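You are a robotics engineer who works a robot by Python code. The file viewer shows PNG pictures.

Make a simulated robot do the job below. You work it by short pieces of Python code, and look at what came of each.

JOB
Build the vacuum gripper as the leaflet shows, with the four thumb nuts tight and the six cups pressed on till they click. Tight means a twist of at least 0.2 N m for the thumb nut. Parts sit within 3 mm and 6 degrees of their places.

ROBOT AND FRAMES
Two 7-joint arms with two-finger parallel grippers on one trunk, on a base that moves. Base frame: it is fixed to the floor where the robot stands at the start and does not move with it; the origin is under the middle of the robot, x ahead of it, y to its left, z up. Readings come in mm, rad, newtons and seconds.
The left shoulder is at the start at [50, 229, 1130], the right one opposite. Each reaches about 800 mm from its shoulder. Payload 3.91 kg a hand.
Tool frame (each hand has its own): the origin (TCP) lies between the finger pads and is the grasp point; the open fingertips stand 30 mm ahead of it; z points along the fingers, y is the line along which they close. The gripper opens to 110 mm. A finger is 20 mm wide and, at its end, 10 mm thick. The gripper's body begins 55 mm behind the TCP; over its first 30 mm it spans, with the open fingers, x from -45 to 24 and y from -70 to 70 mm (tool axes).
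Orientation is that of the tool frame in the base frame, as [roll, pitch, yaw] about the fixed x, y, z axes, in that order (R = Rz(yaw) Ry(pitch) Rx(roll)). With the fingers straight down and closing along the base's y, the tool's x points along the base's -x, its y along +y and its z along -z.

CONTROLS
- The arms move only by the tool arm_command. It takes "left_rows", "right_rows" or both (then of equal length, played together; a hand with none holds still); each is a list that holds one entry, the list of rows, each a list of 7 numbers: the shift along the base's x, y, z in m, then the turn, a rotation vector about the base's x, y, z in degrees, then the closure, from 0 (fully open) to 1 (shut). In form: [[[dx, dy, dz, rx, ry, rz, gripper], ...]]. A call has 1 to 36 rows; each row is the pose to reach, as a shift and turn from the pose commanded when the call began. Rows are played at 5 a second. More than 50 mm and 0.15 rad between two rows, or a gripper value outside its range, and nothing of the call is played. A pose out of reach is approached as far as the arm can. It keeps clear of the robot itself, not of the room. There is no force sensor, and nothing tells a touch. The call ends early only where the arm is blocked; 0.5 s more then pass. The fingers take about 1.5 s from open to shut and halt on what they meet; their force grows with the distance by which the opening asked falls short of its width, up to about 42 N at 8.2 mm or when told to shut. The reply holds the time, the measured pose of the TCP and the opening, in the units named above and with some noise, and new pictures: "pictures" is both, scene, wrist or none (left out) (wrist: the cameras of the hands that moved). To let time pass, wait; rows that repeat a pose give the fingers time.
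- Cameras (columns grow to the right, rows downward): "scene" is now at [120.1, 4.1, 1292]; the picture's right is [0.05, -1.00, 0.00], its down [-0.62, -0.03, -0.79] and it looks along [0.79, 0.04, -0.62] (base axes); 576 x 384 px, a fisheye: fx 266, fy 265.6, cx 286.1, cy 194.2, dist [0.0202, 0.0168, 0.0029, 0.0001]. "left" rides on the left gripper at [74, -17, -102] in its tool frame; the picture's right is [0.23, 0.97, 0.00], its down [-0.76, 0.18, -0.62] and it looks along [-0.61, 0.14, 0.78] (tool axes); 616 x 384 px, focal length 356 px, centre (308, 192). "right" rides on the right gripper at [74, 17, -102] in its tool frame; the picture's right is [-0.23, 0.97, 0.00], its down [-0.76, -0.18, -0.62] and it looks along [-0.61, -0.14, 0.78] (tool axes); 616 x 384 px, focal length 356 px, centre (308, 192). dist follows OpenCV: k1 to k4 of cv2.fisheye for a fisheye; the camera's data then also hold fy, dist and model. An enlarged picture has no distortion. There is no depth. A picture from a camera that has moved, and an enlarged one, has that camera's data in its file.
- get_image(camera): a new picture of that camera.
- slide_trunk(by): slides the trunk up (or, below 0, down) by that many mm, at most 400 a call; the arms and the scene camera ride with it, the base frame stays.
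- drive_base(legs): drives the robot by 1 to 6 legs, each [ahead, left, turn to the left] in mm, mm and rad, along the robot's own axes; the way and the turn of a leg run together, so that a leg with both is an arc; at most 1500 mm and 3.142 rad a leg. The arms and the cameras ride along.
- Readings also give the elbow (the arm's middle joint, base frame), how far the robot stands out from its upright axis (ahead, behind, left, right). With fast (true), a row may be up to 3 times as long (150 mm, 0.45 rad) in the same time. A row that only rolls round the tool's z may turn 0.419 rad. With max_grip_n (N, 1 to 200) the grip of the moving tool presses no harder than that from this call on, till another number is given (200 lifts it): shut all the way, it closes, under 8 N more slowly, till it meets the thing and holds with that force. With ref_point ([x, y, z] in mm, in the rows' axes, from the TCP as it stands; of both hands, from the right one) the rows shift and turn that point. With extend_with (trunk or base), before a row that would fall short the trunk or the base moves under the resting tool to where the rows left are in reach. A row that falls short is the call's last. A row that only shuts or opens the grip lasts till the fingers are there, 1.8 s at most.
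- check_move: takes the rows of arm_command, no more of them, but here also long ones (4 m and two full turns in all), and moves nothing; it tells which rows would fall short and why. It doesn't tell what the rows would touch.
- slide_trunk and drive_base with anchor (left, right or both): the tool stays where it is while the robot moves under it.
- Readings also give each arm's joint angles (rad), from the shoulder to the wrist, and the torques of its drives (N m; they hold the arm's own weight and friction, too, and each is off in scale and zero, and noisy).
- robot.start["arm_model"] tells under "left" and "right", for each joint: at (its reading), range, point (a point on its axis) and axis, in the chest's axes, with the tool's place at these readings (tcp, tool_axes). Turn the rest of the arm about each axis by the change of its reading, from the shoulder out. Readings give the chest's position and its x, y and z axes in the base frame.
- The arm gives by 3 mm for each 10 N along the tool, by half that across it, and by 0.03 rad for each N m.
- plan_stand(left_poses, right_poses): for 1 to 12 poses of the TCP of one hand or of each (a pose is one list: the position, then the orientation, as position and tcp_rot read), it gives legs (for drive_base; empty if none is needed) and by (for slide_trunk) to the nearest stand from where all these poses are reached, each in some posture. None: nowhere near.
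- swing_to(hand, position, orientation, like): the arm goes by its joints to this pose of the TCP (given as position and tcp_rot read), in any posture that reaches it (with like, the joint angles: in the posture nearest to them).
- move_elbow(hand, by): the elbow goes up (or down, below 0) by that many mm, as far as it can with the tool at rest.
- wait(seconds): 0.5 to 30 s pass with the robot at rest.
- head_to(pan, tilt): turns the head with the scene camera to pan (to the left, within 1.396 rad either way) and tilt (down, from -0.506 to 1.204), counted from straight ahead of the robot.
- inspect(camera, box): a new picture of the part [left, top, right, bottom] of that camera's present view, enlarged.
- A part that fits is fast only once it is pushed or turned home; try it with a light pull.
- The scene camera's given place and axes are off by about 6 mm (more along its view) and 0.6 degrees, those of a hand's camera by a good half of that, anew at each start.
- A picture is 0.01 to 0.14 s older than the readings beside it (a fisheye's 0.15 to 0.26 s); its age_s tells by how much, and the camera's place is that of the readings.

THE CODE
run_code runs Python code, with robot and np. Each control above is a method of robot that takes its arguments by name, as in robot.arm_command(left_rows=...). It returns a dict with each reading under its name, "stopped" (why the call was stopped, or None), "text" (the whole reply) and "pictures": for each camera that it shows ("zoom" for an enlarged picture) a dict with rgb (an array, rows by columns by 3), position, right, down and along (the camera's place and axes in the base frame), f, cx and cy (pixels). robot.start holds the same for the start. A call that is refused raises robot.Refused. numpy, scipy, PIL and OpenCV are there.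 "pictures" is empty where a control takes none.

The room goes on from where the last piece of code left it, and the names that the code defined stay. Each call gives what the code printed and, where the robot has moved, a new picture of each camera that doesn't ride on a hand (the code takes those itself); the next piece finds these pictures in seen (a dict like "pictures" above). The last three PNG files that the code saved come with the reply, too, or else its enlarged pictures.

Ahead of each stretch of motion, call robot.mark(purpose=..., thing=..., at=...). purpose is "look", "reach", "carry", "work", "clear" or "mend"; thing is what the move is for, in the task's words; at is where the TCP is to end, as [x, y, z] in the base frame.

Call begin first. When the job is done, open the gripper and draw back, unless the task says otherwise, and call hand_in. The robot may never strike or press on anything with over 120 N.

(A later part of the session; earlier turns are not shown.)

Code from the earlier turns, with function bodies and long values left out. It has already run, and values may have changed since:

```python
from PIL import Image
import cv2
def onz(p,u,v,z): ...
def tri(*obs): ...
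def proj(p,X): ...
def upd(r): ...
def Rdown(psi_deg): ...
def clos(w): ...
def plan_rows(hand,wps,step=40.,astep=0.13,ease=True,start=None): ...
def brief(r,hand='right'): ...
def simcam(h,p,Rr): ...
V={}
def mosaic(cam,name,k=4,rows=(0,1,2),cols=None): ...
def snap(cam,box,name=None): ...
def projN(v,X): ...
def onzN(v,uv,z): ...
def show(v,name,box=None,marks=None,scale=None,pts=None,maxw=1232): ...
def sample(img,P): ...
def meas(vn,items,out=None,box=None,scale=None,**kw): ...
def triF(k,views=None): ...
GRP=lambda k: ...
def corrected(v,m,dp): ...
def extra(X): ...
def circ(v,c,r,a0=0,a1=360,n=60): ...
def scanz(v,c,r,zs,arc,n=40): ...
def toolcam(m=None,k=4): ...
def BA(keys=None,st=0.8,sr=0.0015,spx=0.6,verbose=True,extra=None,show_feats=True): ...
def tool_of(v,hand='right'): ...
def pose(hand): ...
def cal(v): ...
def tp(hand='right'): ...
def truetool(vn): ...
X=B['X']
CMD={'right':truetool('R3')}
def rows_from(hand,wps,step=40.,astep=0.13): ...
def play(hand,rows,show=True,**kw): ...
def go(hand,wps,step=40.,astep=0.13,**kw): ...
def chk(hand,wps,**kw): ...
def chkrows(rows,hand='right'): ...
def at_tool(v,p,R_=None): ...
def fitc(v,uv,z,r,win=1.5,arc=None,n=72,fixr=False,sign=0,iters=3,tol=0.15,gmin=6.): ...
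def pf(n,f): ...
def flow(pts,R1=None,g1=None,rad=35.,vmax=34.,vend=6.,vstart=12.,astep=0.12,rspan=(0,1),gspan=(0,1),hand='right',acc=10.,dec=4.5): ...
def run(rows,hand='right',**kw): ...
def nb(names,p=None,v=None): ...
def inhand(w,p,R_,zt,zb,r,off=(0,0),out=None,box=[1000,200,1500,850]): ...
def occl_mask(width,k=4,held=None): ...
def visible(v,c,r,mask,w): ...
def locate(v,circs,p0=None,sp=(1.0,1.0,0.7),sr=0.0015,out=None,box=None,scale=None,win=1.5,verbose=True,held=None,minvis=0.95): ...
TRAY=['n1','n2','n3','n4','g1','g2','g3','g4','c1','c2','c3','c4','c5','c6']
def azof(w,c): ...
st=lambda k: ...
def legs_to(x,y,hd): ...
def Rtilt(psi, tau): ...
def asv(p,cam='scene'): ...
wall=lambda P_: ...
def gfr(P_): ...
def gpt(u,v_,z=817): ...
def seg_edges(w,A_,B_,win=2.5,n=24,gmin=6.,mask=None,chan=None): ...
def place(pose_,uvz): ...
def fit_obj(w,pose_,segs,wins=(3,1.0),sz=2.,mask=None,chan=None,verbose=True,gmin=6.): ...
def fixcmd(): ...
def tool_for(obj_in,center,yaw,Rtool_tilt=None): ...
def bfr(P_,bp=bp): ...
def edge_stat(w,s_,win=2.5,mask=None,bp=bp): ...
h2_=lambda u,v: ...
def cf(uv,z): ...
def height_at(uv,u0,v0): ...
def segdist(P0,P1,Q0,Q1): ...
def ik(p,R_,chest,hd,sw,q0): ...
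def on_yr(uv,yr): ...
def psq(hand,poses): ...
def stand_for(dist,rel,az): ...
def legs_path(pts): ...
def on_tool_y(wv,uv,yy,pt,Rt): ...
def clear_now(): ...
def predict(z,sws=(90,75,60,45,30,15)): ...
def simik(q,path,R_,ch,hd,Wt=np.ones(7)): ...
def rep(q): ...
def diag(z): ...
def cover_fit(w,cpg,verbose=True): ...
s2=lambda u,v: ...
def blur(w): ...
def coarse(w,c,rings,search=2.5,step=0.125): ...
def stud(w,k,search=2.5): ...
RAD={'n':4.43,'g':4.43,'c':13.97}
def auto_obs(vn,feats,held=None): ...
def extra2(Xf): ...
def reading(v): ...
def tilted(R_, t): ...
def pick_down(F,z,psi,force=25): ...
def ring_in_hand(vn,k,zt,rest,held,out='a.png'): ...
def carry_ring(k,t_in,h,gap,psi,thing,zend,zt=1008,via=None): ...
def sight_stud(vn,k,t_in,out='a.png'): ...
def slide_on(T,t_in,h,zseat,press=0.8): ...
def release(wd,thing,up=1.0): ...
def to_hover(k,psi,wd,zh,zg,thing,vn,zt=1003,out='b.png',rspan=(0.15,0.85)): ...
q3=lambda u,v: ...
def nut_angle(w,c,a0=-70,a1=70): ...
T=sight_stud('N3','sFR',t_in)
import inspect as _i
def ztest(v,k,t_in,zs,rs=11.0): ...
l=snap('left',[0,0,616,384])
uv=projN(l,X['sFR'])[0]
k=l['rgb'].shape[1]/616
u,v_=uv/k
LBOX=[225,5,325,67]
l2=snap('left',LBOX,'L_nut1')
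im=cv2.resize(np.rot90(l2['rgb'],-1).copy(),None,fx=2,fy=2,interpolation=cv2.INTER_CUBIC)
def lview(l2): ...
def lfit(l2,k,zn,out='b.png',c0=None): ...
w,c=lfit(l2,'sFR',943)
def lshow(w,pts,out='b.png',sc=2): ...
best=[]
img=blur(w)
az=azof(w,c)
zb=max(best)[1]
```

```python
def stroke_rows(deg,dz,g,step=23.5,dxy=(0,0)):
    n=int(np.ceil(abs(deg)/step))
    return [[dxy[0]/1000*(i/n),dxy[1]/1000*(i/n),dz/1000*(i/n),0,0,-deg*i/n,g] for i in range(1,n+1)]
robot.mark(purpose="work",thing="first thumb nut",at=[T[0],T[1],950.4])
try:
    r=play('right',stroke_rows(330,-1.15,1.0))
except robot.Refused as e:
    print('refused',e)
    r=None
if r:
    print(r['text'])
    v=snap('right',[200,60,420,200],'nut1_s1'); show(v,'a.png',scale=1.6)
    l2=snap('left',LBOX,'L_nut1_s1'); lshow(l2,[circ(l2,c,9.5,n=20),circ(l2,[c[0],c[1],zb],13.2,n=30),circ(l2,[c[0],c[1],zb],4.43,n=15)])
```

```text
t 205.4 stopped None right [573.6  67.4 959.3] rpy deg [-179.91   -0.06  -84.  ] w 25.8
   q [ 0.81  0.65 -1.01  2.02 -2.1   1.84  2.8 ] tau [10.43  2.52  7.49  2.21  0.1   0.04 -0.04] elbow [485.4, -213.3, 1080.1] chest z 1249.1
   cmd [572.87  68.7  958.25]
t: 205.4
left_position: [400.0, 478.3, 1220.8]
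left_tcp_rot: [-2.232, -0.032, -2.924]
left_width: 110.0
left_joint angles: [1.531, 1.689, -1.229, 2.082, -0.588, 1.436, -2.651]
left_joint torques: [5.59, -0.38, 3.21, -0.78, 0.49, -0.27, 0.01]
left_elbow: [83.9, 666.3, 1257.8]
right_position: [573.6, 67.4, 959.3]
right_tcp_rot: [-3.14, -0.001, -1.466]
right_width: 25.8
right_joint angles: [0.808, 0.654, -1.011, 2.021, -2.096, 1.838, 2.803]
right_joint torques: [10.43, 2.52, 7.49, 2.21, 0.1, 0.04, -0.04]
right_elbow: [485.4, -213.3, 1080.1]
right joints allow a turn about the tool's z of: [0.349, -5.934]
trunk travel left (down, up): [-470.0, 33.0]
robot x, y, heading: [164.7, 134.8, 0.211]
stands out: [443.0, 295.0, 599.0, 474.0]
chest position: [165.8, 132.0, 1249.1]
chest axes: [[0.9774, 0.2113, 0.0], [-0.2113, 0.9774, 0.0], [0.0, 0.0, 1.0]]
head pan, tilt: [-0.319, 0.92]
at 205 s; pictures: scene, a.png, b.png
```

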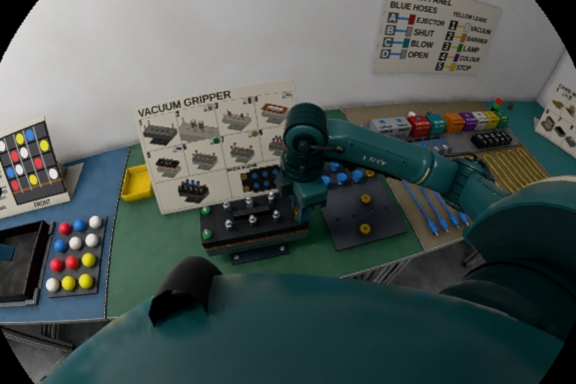

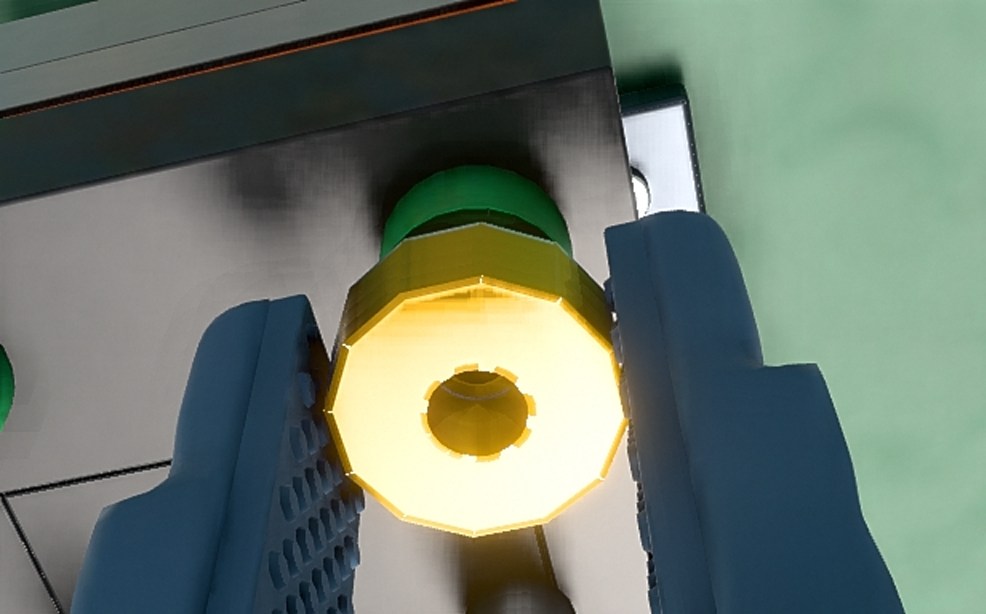

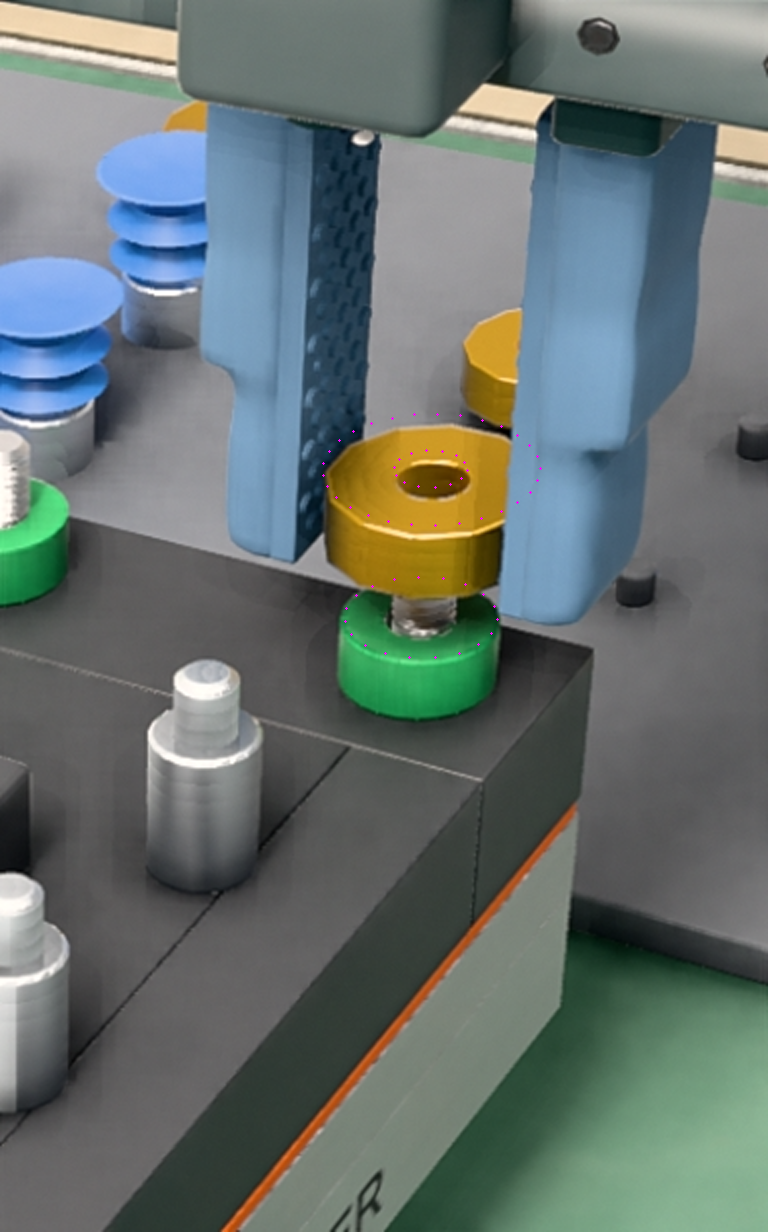

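```python
WO=35
def back_rows(deg=330,g=clos(WO),dxy=(0,0),dz=0):
    return [[0,0,0,0,0,0,g]]+stroke_rows(-deg,dz,g,dxy=dxy)
r=play('right',back_rows())
v=mosaic('right','nut1_b1'); show(v,'a.png',[900,200,1600,800],scale=1.6)
l2=snap('left',LBOX,'L_nut1_b1'); lshow(l2,[circ(l2,c,9.5,n=20),circ(l2,[c[0],c[1],zb],13.2,n=30),circ(l2,[c[0],c[1],zb],4.43,n=15)])
```

```text
t 209.3 stopped None right [573.4  67.5 958.8] rpy deg [-179.79   -0.06 -113.79] w 35.1
   q [ 1.31  0.76 -1.61  2.02 -1.84  1.46 -2.81] tau [11.67  2.21  8.21  0.53  0.1  -0.11 -0.1 ] elbow [530.5, -225.4, 1188.6] chest z 1248.9
   cmd [572.87  68.7  958.25]
at 209 s; pictures: scene, a.png, b.png
```

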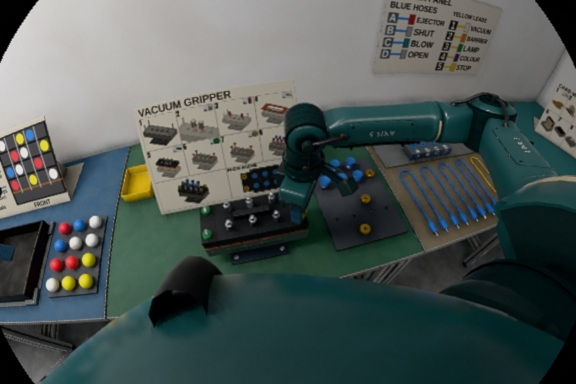

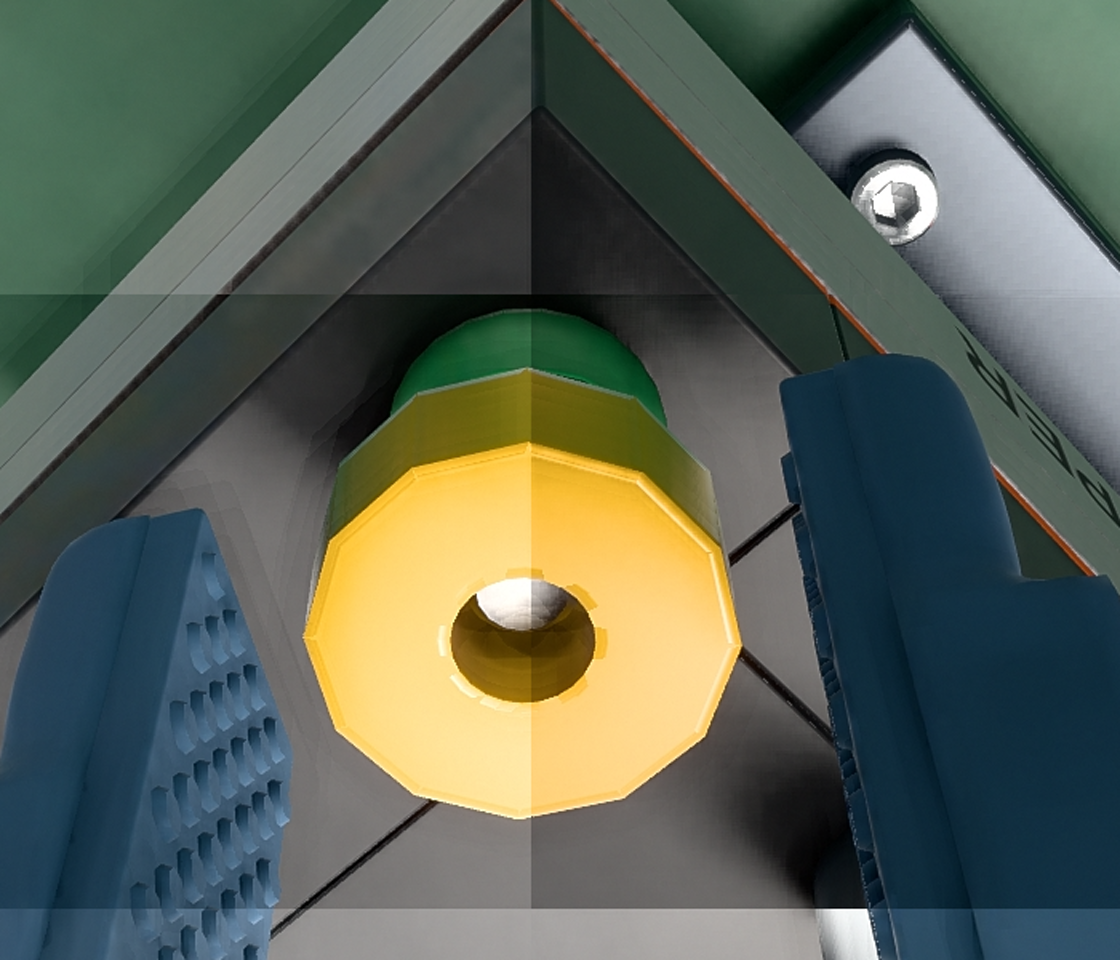

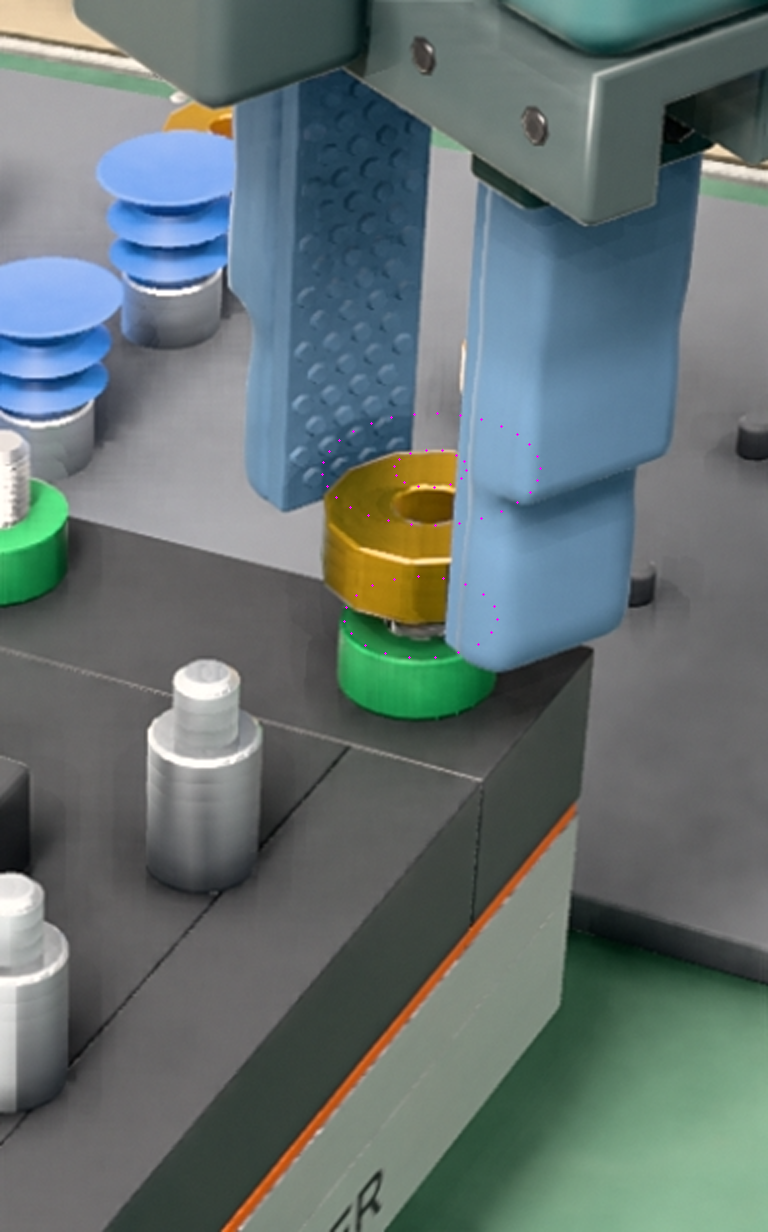

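```python
def lheight(l2,c,zs=np.arange(930,945,0.05),sides=(0,180)):
    w=dict(l2);img=blur(w);az=azof(w,c);best=[]
    for z in zs:
        sc=0
        for r_,dz,a0,a1 in [(13.2,0,sides[0],sides[1]),(13.2,-10,100,180),(4.43,0,sides[0],sides[1])]:
            th=np.radians(az+np.linspace(a0,a1,40));o=[]
            for rr in (r_-0.25,r_+0.25):
                P=np.c_[c[0]+rr*np.cos(th),c[1]+rr*np.sin(th),np.full(40,z+dz)];o.append(sample(img,projN(w,P)))
            sc+=np.sqrt(np.linalg.norm(o[0]-o[1],axis=-1)).sum()
        best.append((sc,z))
    return round(float(max(best)[1]),2)
def lspacer(l2,k):
    w=dict(l2); return coarse(w,np.r_[X[k][:2],918.5],[(9.7,-10,110,250)],14,0.125)
for nm in ['L_nut1','L_nut1_s1','L_nut1_b1']:
    cc=coarse(dict(V[nm]),c,[(9.7,-10,110,250)],2,0.125); print(nm,cc-c,lheight(V[nm],cc))
def nut_from_hand(v,k,p0,zt):
    w=at_tool(v,p0); c_=coarse(w,np.r_[X[k][:2],zt],[(4.43,0,0,351)],4,0.2); f=fitc(w,c_,zt,4.43,win=0.45,gmin=2,iters=2); return w,f
for zt in (936.5,937.5):
    w,f=nut_from_hand(v,'sFR',CMD['right'][0]+[0,0,0.4],zt); print(zt,f['c']-X['sFR'],f['r'],f['inl'],nut_angle(w,f['c']))
# stud tip inside the hole
cs_=coarse(w,X['sFR'],[(3.0,0,-50,50)],2.5); print('stud tip',cs_-X['sFR'])
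```

```text
L_nut1 [ 0.12 -0.25  0.  ] 942.35
L_nut1_s1 [ 0.25 -0.12  0.  ] 941.15
L_nut1_b1 [ 0.12 -0.12  0.  ] 936.95
936.5 [0.34 0.69 6.  ] 4.479450279555934 1.0 (np.float64(6.5), np.float64(0.043))
937.5 [-0.03  0.19  7.  ] 4.44237467969458 1.0 (np.float64(6.5), np.float64(0.045))
stud tip [0.25 0.5  0.  ]
at 209 s; pictures: none, as the robot has not moved
```

```python
def shifted(rows,d):
    return [[a[0]+d[0]/1000,a[1]+d[1]/1000,a[2]+d[2]/1000]+a[3:] for a in rows]
g=clos(WO)
rows=[[0,0,-.0042,0,0,0,g],[0,0,-.0042,0,0,0,1.0],[0,0,-.0054,0,0,0,1.0]]+shifted(stroke_rows(330,-1.15,1.0),[0,0,-5.4])
r=play('right',rows,max_grip_n=25)
v=snap('right',[200,60,420,200],'nut1_s2'); show(v,'a.png',scale=1.6)
l2=snap('left',LBOX,'L_nut1_s2'); cc=coarse(dict(l2),c,[(9.7,-10,110,250)],2,0.125); zn=lheight(l2,cc); print(cc-c,zn)
lshow(l2,[circ(l2,[cc[0],cc[1],zn],13.2,n=30),circ(l2,[cc[0],cc[1],zn],4.43,n=15)])
```

```text
t 213.9 stopped None right [572.5  69.5 954.4] rpy deg [-179.85    0.06  -84.17] w 24.3
   q [ 0.78  0.64 -0.99  2.02 -2.12  1.84  2.79] tau [ 9.7   2.25  6.56  1.47  0.1   0.04 -0.02] elbow [485.7, -209.1, 1068.6] chest z 1248.8
   cmd [572.87  68.7  951.7 ]
[ 0.12 -0.25  0.  ] 935.75
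at 214 s; pictures: scene, a.png, b.png
```

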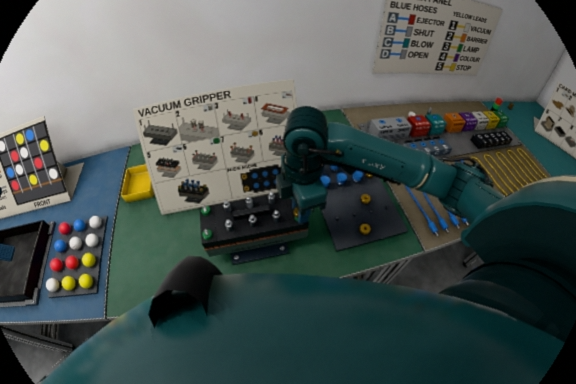

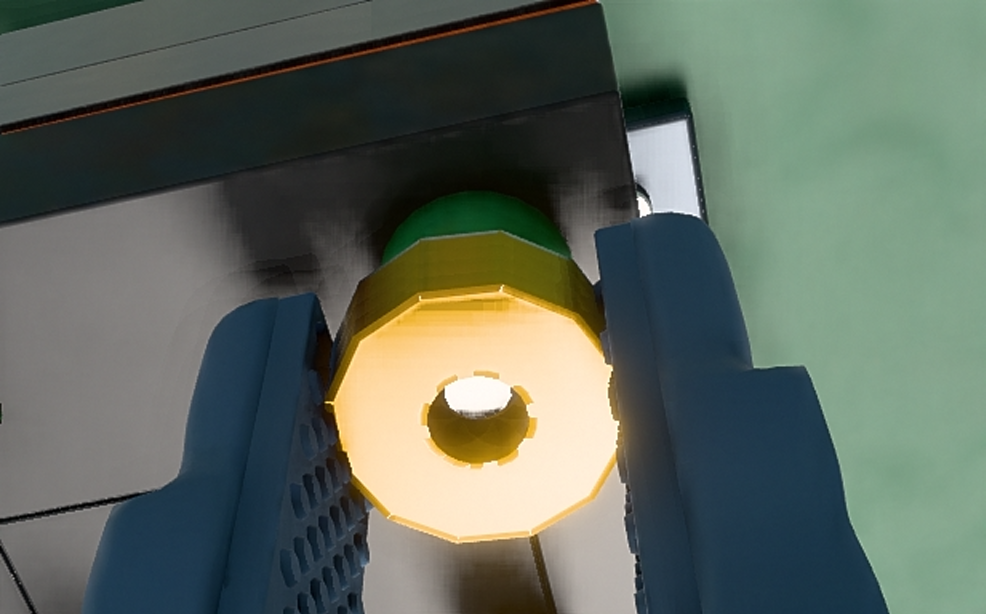

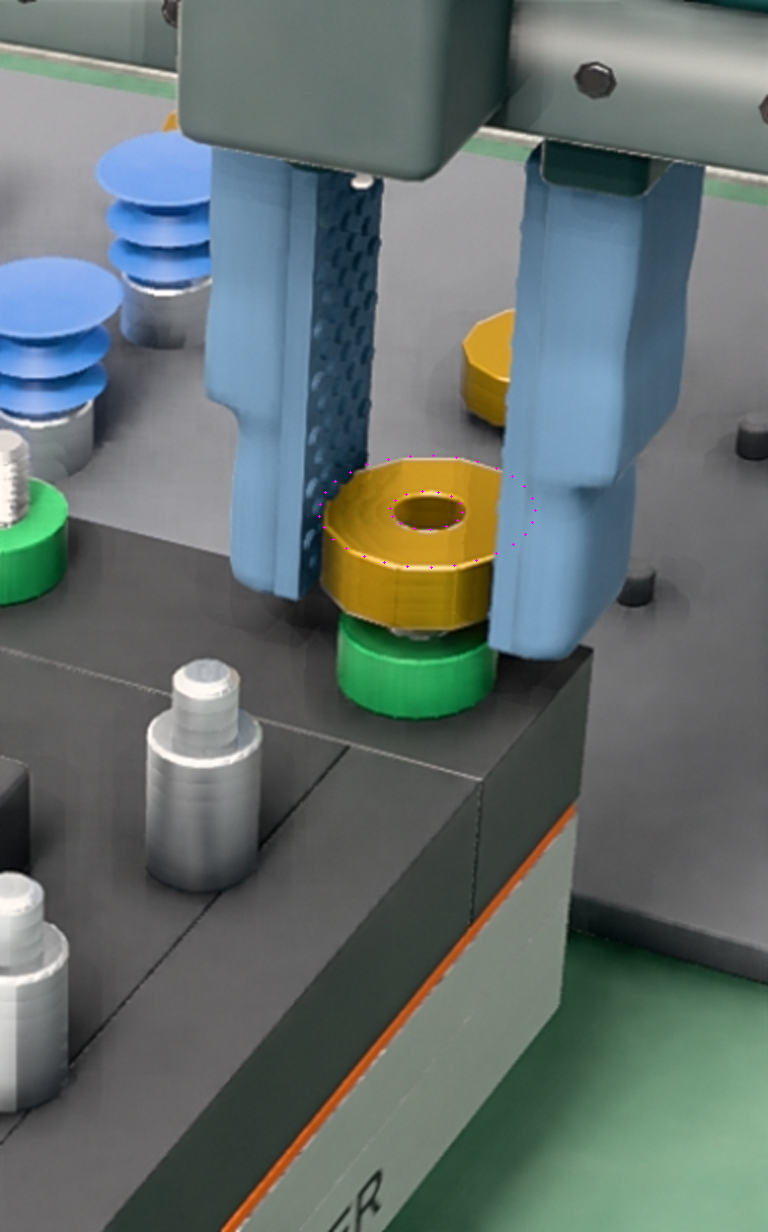

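```python
def psi_now(): 
    return CMD['right'][1].as_euler('xyz',degrees=True)[2]
def nut_state(vn,k,zt,out='a.png',zoff=0.85):
    v=mosaic('right',vn); p0=CMD['right'][0].copy(); p0[2]=0.5*(p0[2]+zoff)+0.5*reading(v)[2]
    w,f=nut_from_hand(v,k,p0,zt); a=nut_angle(w,f['c']); ps=tool_of(v)[1].as_euler('xyz',degrees=True)[2]
    rel=(a[0]-ps+15)%30-15
    print('   nut centre off',(f['c']-X[k])[:2],'r %.2f'%f['r'],'flat',a,'psi %.1f'%ps,'rel %.1f'%rel)
    if out:
        th=np.radians(a[0]+15+30*np.arange(12)); P=np.c_[f['c'][0]+13.7*np.cos(th),f['c'][1]+13.7*np.sin(th),np.full(12,zt-0.3)]
        show(w,out,[900,200,1600,800],pts=[f['E']],marks={i:projN(w,P[i])[0] for i in range(12)},scale=1.3)
    w.pop('blur',None); return a[0],rel,f,w
a,rel,f,w=nut_state('nut1_s2m','sFR',935.75)
```

```text
nut centre off [0.23 0.47] r 4.48 flat (np.float64(28.75), np.float64(0.156)) psi -84.1 rel -7.1
at 214 s; pictures: a.png
```

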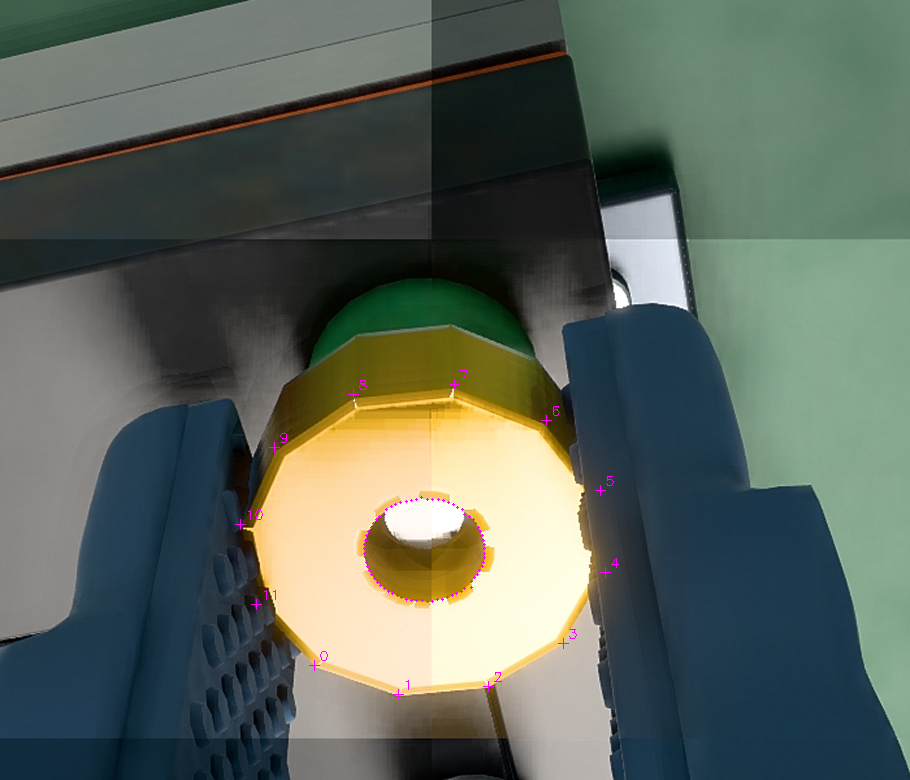

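```python
r=play('right',back_rows(323))
a,rel,f,w=nut_state('nut1_b2m','sFR',935.75)
l2=snap('left',LBOX); cc=coarse(dict(l2),c,[(9.7,-10,110,250)],2,0.125); print('nut top',lheight(l2,cc))
assert abs(rel)<5
r=play('right',[[0,0,0,0,0,0,1.0]],max_grip_n=25)
a,rel,f,w=nut_state('nut1_g2m','sFR',935.75,'b.png')
r=play('right',stroke_rows(325,-1.13,1.0))
a,rel,f,w=nut_state('nut1_s3m','sFR',934.6,'c.png')
l2=snap('left',LBOX); cc=coarse(dict(l2),c,[(9.7,-10,110,250)],2,0.125); print('nut top',lheight(l2,cc))
```

```text
t 217.6 stopped None right [572.3  69.3 954.1] rpy deg [-179.85    0.11 -120.55] w 35.0
   q [ 1.28  0.76 -1.6   2.01 -1.86  1.46 -2.69] tau [11.92  1.3   7.67  0.52  0.12 -0.03 -0.1 ] elbow [528.3, -227.2, 1182.9] chest z 1251.6
   cmd [572.87  68.7  951.7 ]
   nut centre off [0.76 0.74] r 4.49 flat (np.float64(0.0), np.float64(0.047)) psi -120.6 rel 0.6
nut top 935.75
t 218.3 stopped None right [572.5  69.3 954.1] rpy deg [ 179.91    0.11 -120.89] w 24.9
   q [ 1.28  0.76 -1.6   2.01 -1.86  1.46 -2.69] tau [11.41  1.77  7.86  0.8   0.02 -0.05 -0.06] elbow [528.3, -227.2, 1182.9] chest z 1251.6
   cmd [572.87  68.7  951.7 ]
   nut centre off [0.2  0.58] r 4.47 flat (np.float64(28.75), np.float64(0.057)) psi -121.0 rel -0.3
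t 221.5 stopped None right [573.5  68.5 951.5] rpy deg [-179.91    0.11  -85.94] w 24.3
   q [ 0.78  0.65 -1.    2.01 -2.12  1.83  2.82] tau [10.86  2.15  6.9   1.74 -0.15 -0.02 -0.07] elbow [485.5, -211.9, 1075.4] chest z 1248.8
   cmd [572.87  68.7  950.57]
   nut centre off [0.14 0.68] r 4.47 flat (np.float64(11.75), np.float64(0.135)) psi -86.1 rel 7.9
nut top 934.85
at 222 s; pictures: scene, a.png, b.png, c.png
```

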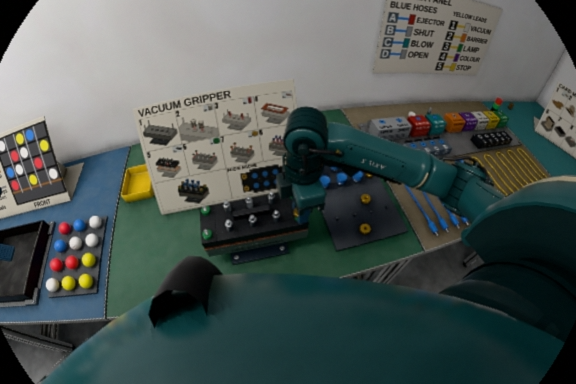

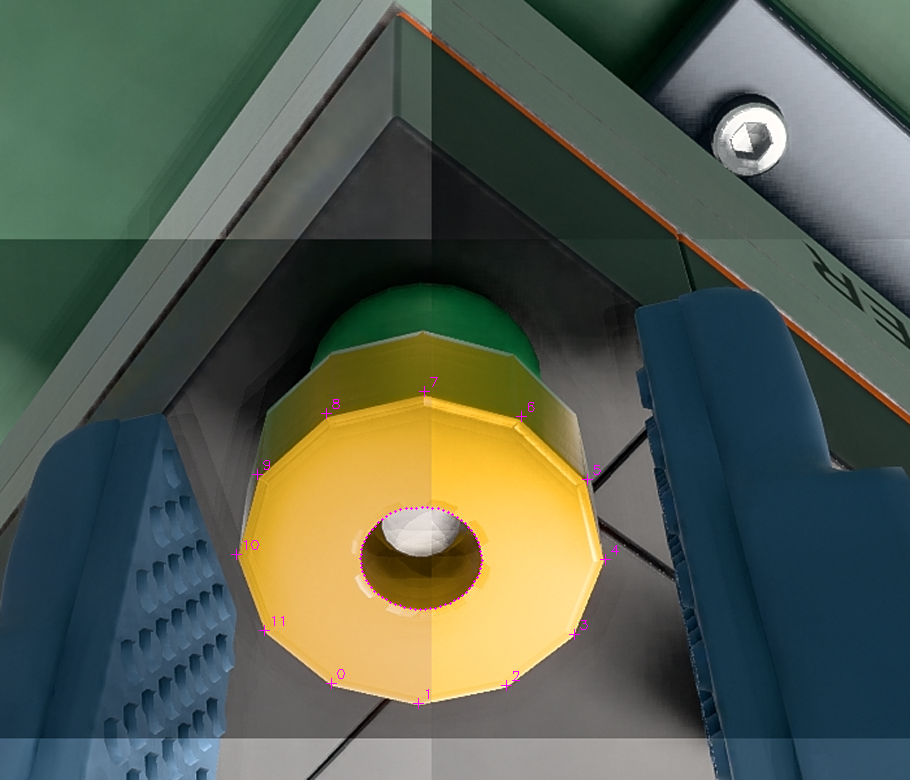

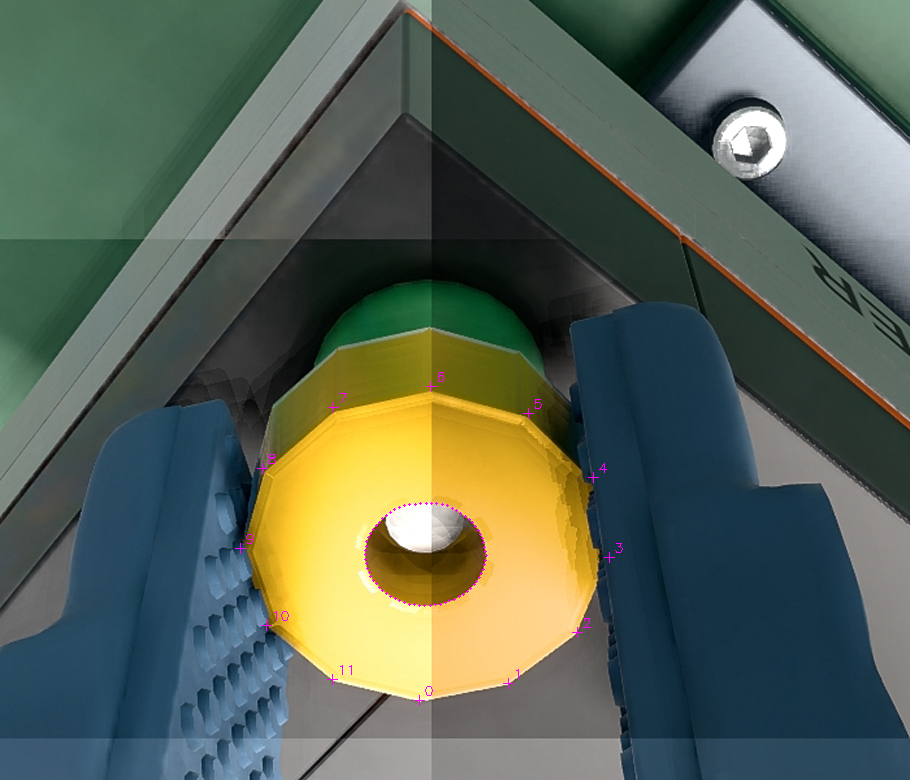

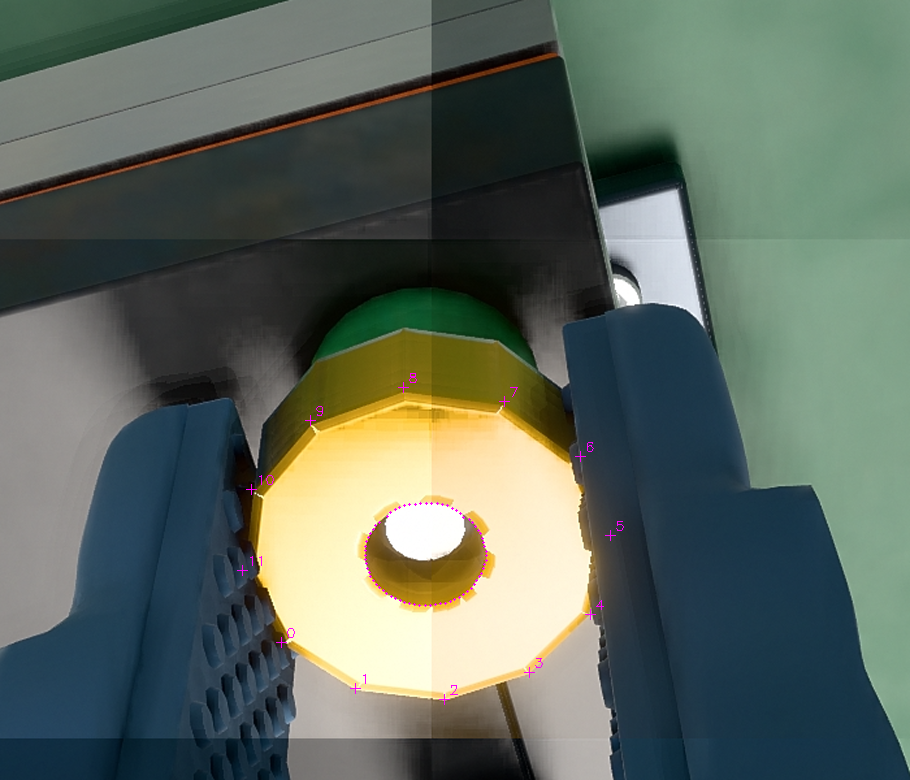

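```python
def cycle(back,fwd,dz,force=25):
    g=clos(WO)
    rows=back_rows(back); last=rows[-1]
    rows+=[list(last),last[:6]+[1.0]]
    for a in stroke_rows(fwd,dz,1.0):
        rows.append(a[:5]+[a[5]+back,1.0])
    return rows
rows=cycle(329,329,-1.14); print(len(rows))
r=play('right',rows,max_grip_n=25)
a,rel,f,w=nut_state('nut1_s4m','sFR',933.7,'c.png')
l2=snap('left',LBOX); cc=coarse(dict(l2),c,[(9.7,-10,110,250)],2,0.125); zn=lheight(l2,cc); print('nut top',zn)
lshow(l2,[circ(l2,[cc[0],cc[1],zn],13.2,n=30),circ(l2,[cc[0],cc[1],zn],4.43,n=15)])
```

```text
31
t 229.0 stopped None right [573.8  68.8 951.7] rpy deg [-179.91    0.23  -85.94] w 24.3
   q [ 0.76  0.64 -0.99  2.01 -2.13  1.83  2.81] tau [10.89  2.56  7.17  1.92 -0.04 -0.02 -0.1 ] elbow [481.3, -212.6, 1070.6] chest z 1251.6
   cmd [572.87  68.7  949.43]
   nut centre off [0.19 0.45] r 4.46 flat (np.float64(27.5), np.float64(0.146)) psi -86.1 rel -6.4
nut top 933.65
at 229 s; pictures: scene, c.png, b.png
```

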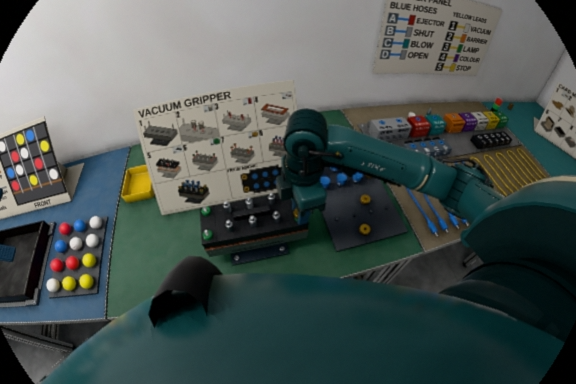

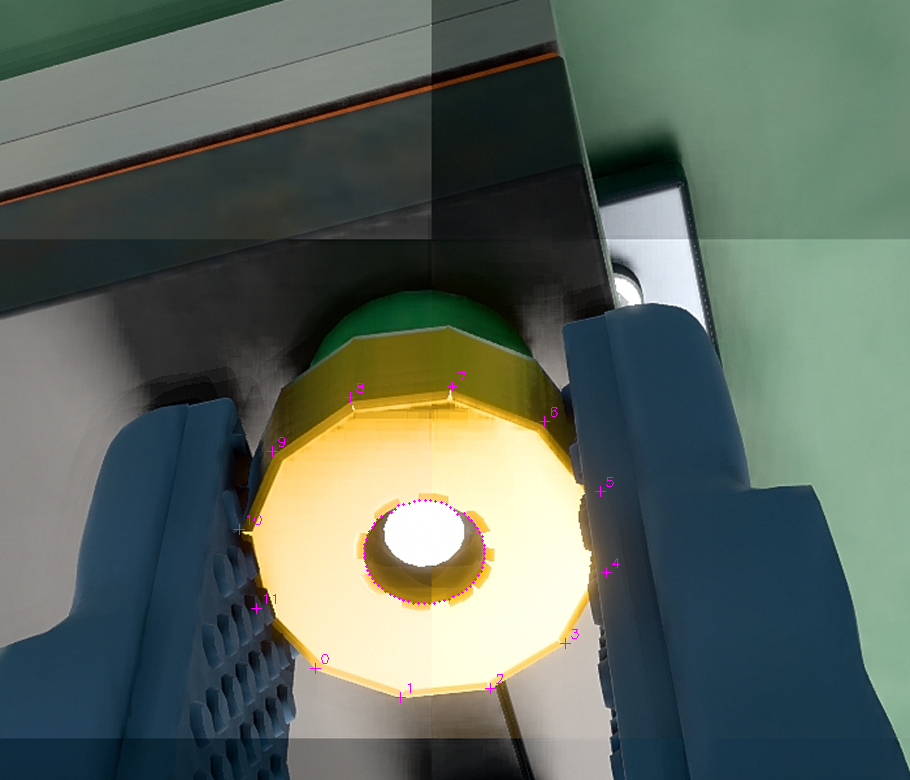

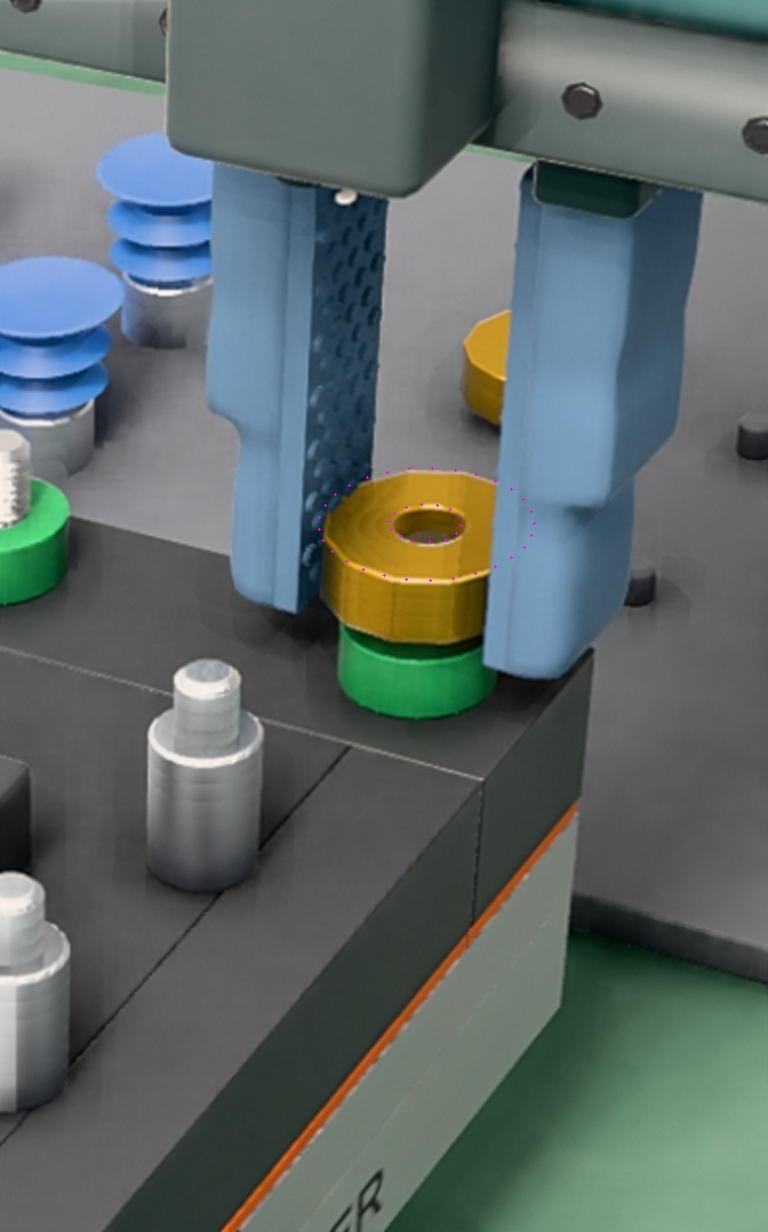

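```python
r=play('right',cycle(330,210,-0.73),max_grip_n=25)
a,rel,f,w=nut_state('nut1_s5a','sFR',932.9,'a.png')
l2=snap('left',LBOX); cc=coarse(dict(l2),c,[(9.7,-10,110,250)],2,0.125); zn=lheight(l2,cc); print('nut top',zn)
if abs(r['right_joint torques'][6]+0.07)<0.15:
    r=play('right',stroke_rows(120,-0.42,1.0,step=20))
    a,rel,f,w=nut_state('nut1_s5b','sFR',932.5,'c.png')
    l2=snap('left',LBOX); cc=coarse(dict(l2),c,[(9.7,-10,110,250)],2,0.125); zn=lheight(l2,cc); print('nut top',zn)
lshow(l2,[circ(l2,[cc[0],cc[1],zn],13.2,n=30),circ(l2,[cc[0],cc[1],zn],4.43,n=15)])
```

```text
t 235.9 stopped None right [572.3  68.7 949.4] rpy deg [179.97   0.06  34.09] w 25.6
   q [ 1.01  0.73 -1.28  2.01 -1.98  1.65  0.82] tau [11.54  2.36  7.78  1.58 -0.09 -0.08  0.  ] elbow [506.5, -224.4, 1122.3] chest z 1247.2
   cmd [572.87  68.7  948.7 ]
   nut centre off [-0.02  0.57] r 4.49 flat (np.float64(27.0), np.float64(0.136)) psi 34.0 rel -7.0
nut top 942.5
t 237.7 stopped None right [572.2  68.7 949.1] rpy deg [-179.97    0.11  -85.31] w 24.6
   q [ 0.79  0.65 -1.01  2.01 -2.12  1.82  2.81] tau [ 9.99  2.73  6.88  1.34  0.05 -0.02  0.22] elbow [482.7, -211.5, 1074.7] chest z 1250.0
   cmd [572.87  68.7  948.28]
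   nut centre off [0.15 0.42] r 4.44 flat (np.float64(17.25), np.float64(0.132)) psi -85.3 rel 12.5
nut top 932.2
at 238 s; pictures: scene, a.png, c.png, b.png
```

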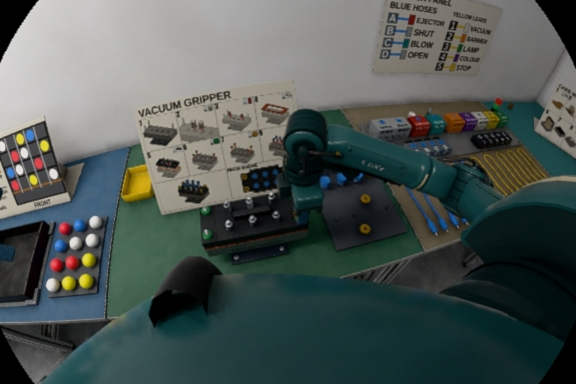

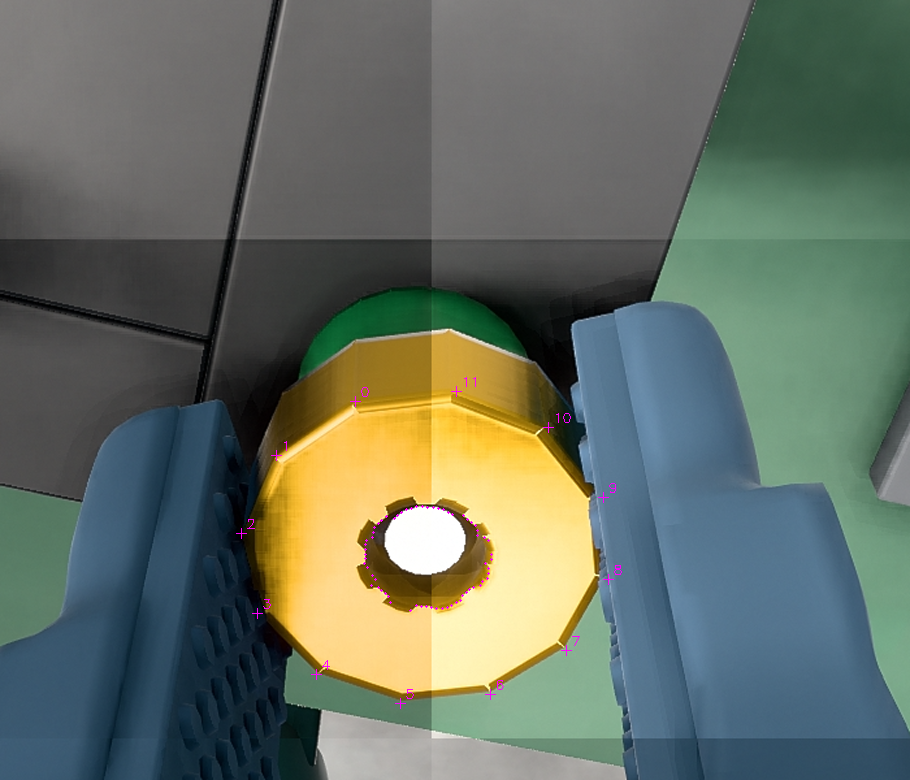

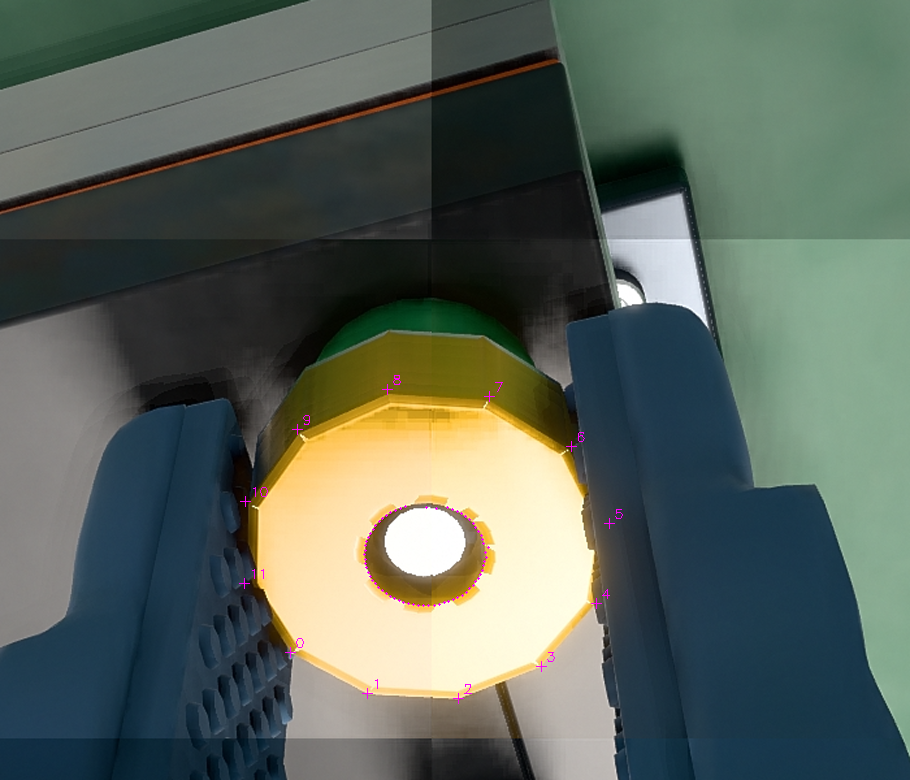

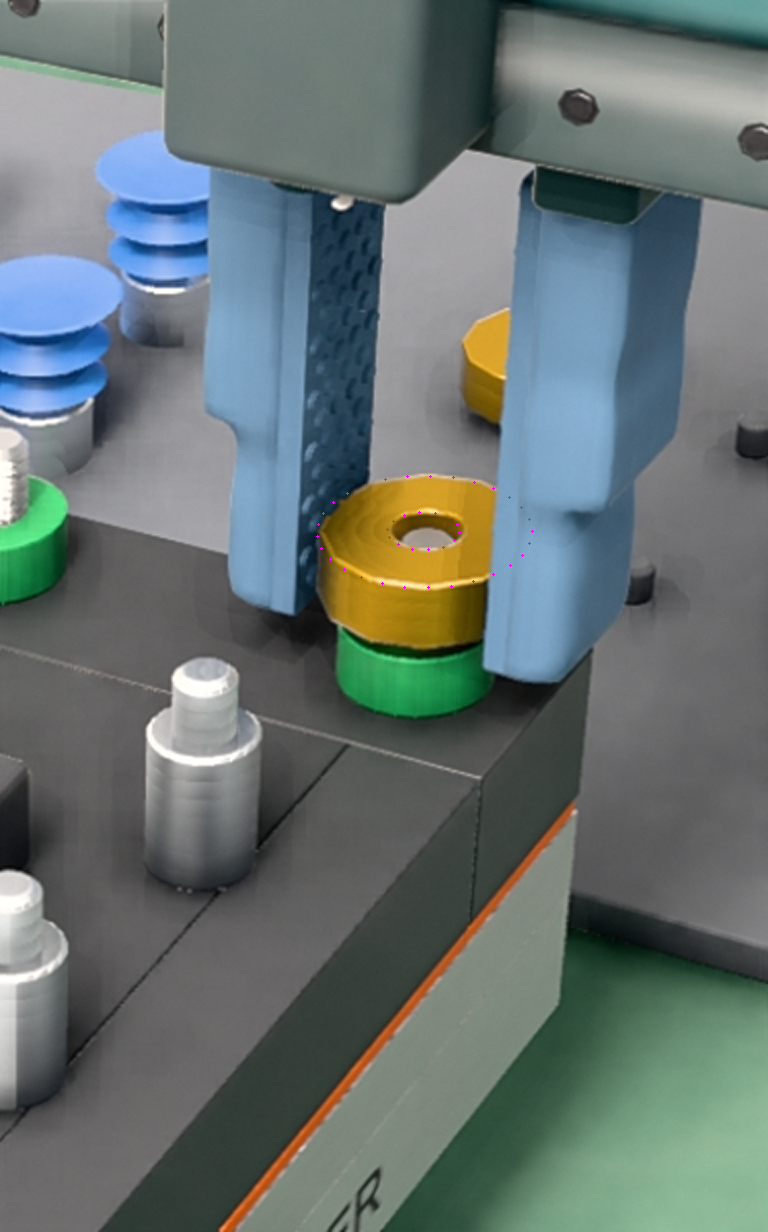

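```python
r=play('right',[[0,0,0,0,0,-d,1.0] for d in (3,7,11,15)],max_grip_n=34)
print(r['text'][r['text'].find('right joints allow'):][:70])
a,rel,f,w=nut_state('nut1_s5c','sFR',932.3,'c.png')
l2=snap('left',LBOX); cc=coarse(dict(l2),c,[(9.7,-10,110,250)],2,0.125); zn=lheight(l2,cc); print('nut top',zn)
rr=robot.get_image(camera='right'); print(rr['t'] if 't' in rr else None, rr.get('right_joint torques'))
```

```text
t 238.9 stopped None right [572.2  68.7 949.2] rpy deg [-180.02    0.06 -100.44] w 25.7
   q [ 0.66  0.57 -0.85  2.01 -2.22  1.93  3.  ] tau [10.54  2.21  6.84  2.06 -0.16  0.06  0.25] elbow [465.6, -198.9, 1044.6] chest z 1249.7
   cmd [572.87  68.7  948.28]
right joints allow a turn about the tool's z of: [0.0, -6.283]
trunk t
   nut centre off [0.18 0.58] r 4.45 flat (np.float64(16.5), np.float64(0.061)) psi -100.5 rel -3.0
nut top 932.2
None None
at 239 s; pictures: scene, c.png
```

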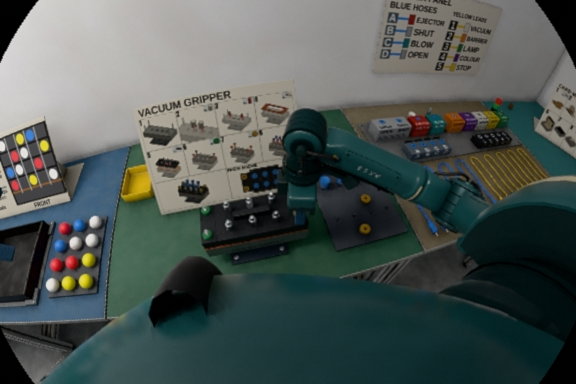

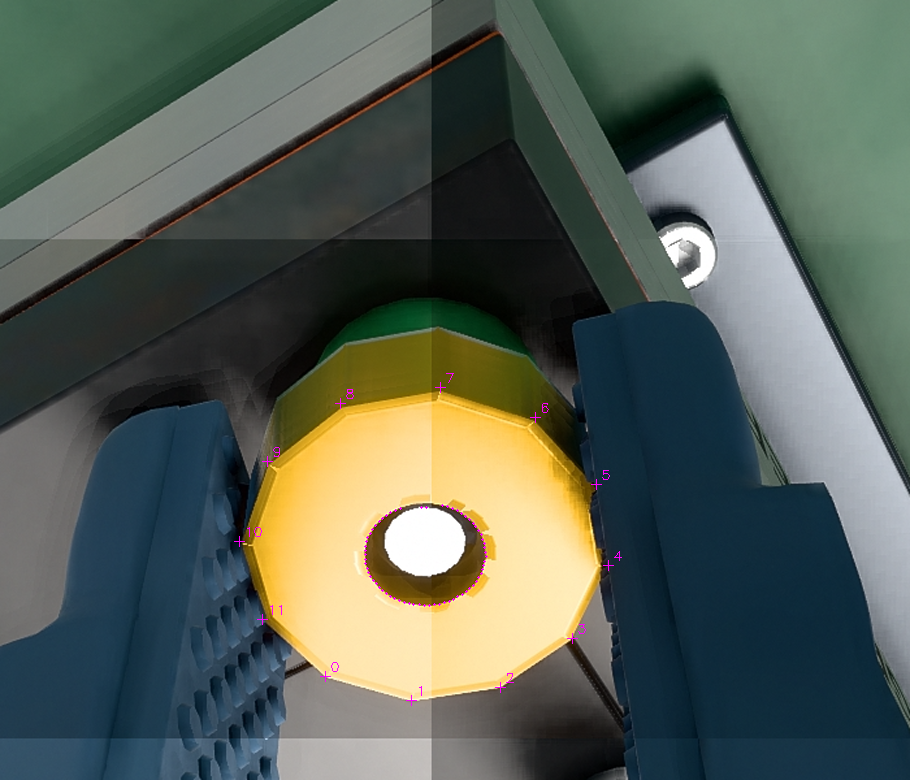

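```python
src=_i.getsource(flow).replace("def flow(pts,R1=None,","def flowy(pts,yaw=0.,R1=None,").replace("rv=(R1*R0.inv()).as_rotvec();ang","rv=np.radians([0,0,yaw]);ang")
exec(src)
PSI=-101.0   # unwrapped commanded yaw
print(psi_now(),TRAY)
def to_hover2(k,psi,wd,zh,zg,thing,vn,zt=1003,out='b.png',rspan=(0.12,0.9),astep=0.36):
    global PSI
    F=X[k];c=CMD['right'][0]
    robot.mark(purpose="reach",thing=thing,at=[F[0],F[1],zg])
    rows=flowy([[c[0],c[1],zt],[F[0],F[1],zt],[F[0],F[1],zh]],yaw=psi-PSI,g1=clos(wd),rad=[25,85],rspan=rspan,gspan=(0.2,0.6),astep=astep)
    r=run(rows); PSI=psi
    return hover_fix(k,vn,out)
def hover_fix(k,vn,out='b.png'):
    F=X[k]
    v=mosaic('right',vn); p,R_,w=locate(v,nb(TRAY),win=2.0,p0=0.5*CMD['right'][0]+0.5*reading(v))
    rr=RAD[k[0]]; c=coarse(w,F,[(rr,0,0,351)],3,0.2); print('part offset from map',c-F)
    if out: show(w,out,[0,0,2464,1152],marks={q:projN(w,X[q])[0] for q in TRAY})
    w.pop('blur',None)
    CMD['right']=(np.r_[p[:2],0.5*(p[2]+CMD['right'][0][2])],CMD['right'][1]); return np.linalg.norm(c-F)
release(37,"first thumb nut",up=0.0)
try:
    e=to_hover2('n1',203.7,37,878,840.6,"second thumb nut",'N4')
except robot.Refused as ex:
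    print('refused',ex)
```

```text
-100.99999999999993 ['n1', 'n3', 'n4', 'c1', 'c2', 'c3', 'c4', 'c5', 'c6']
20 every row is in reach
refused row 3 steps farther than a row can; nothing moved
at 240 s; pictures: scene
```

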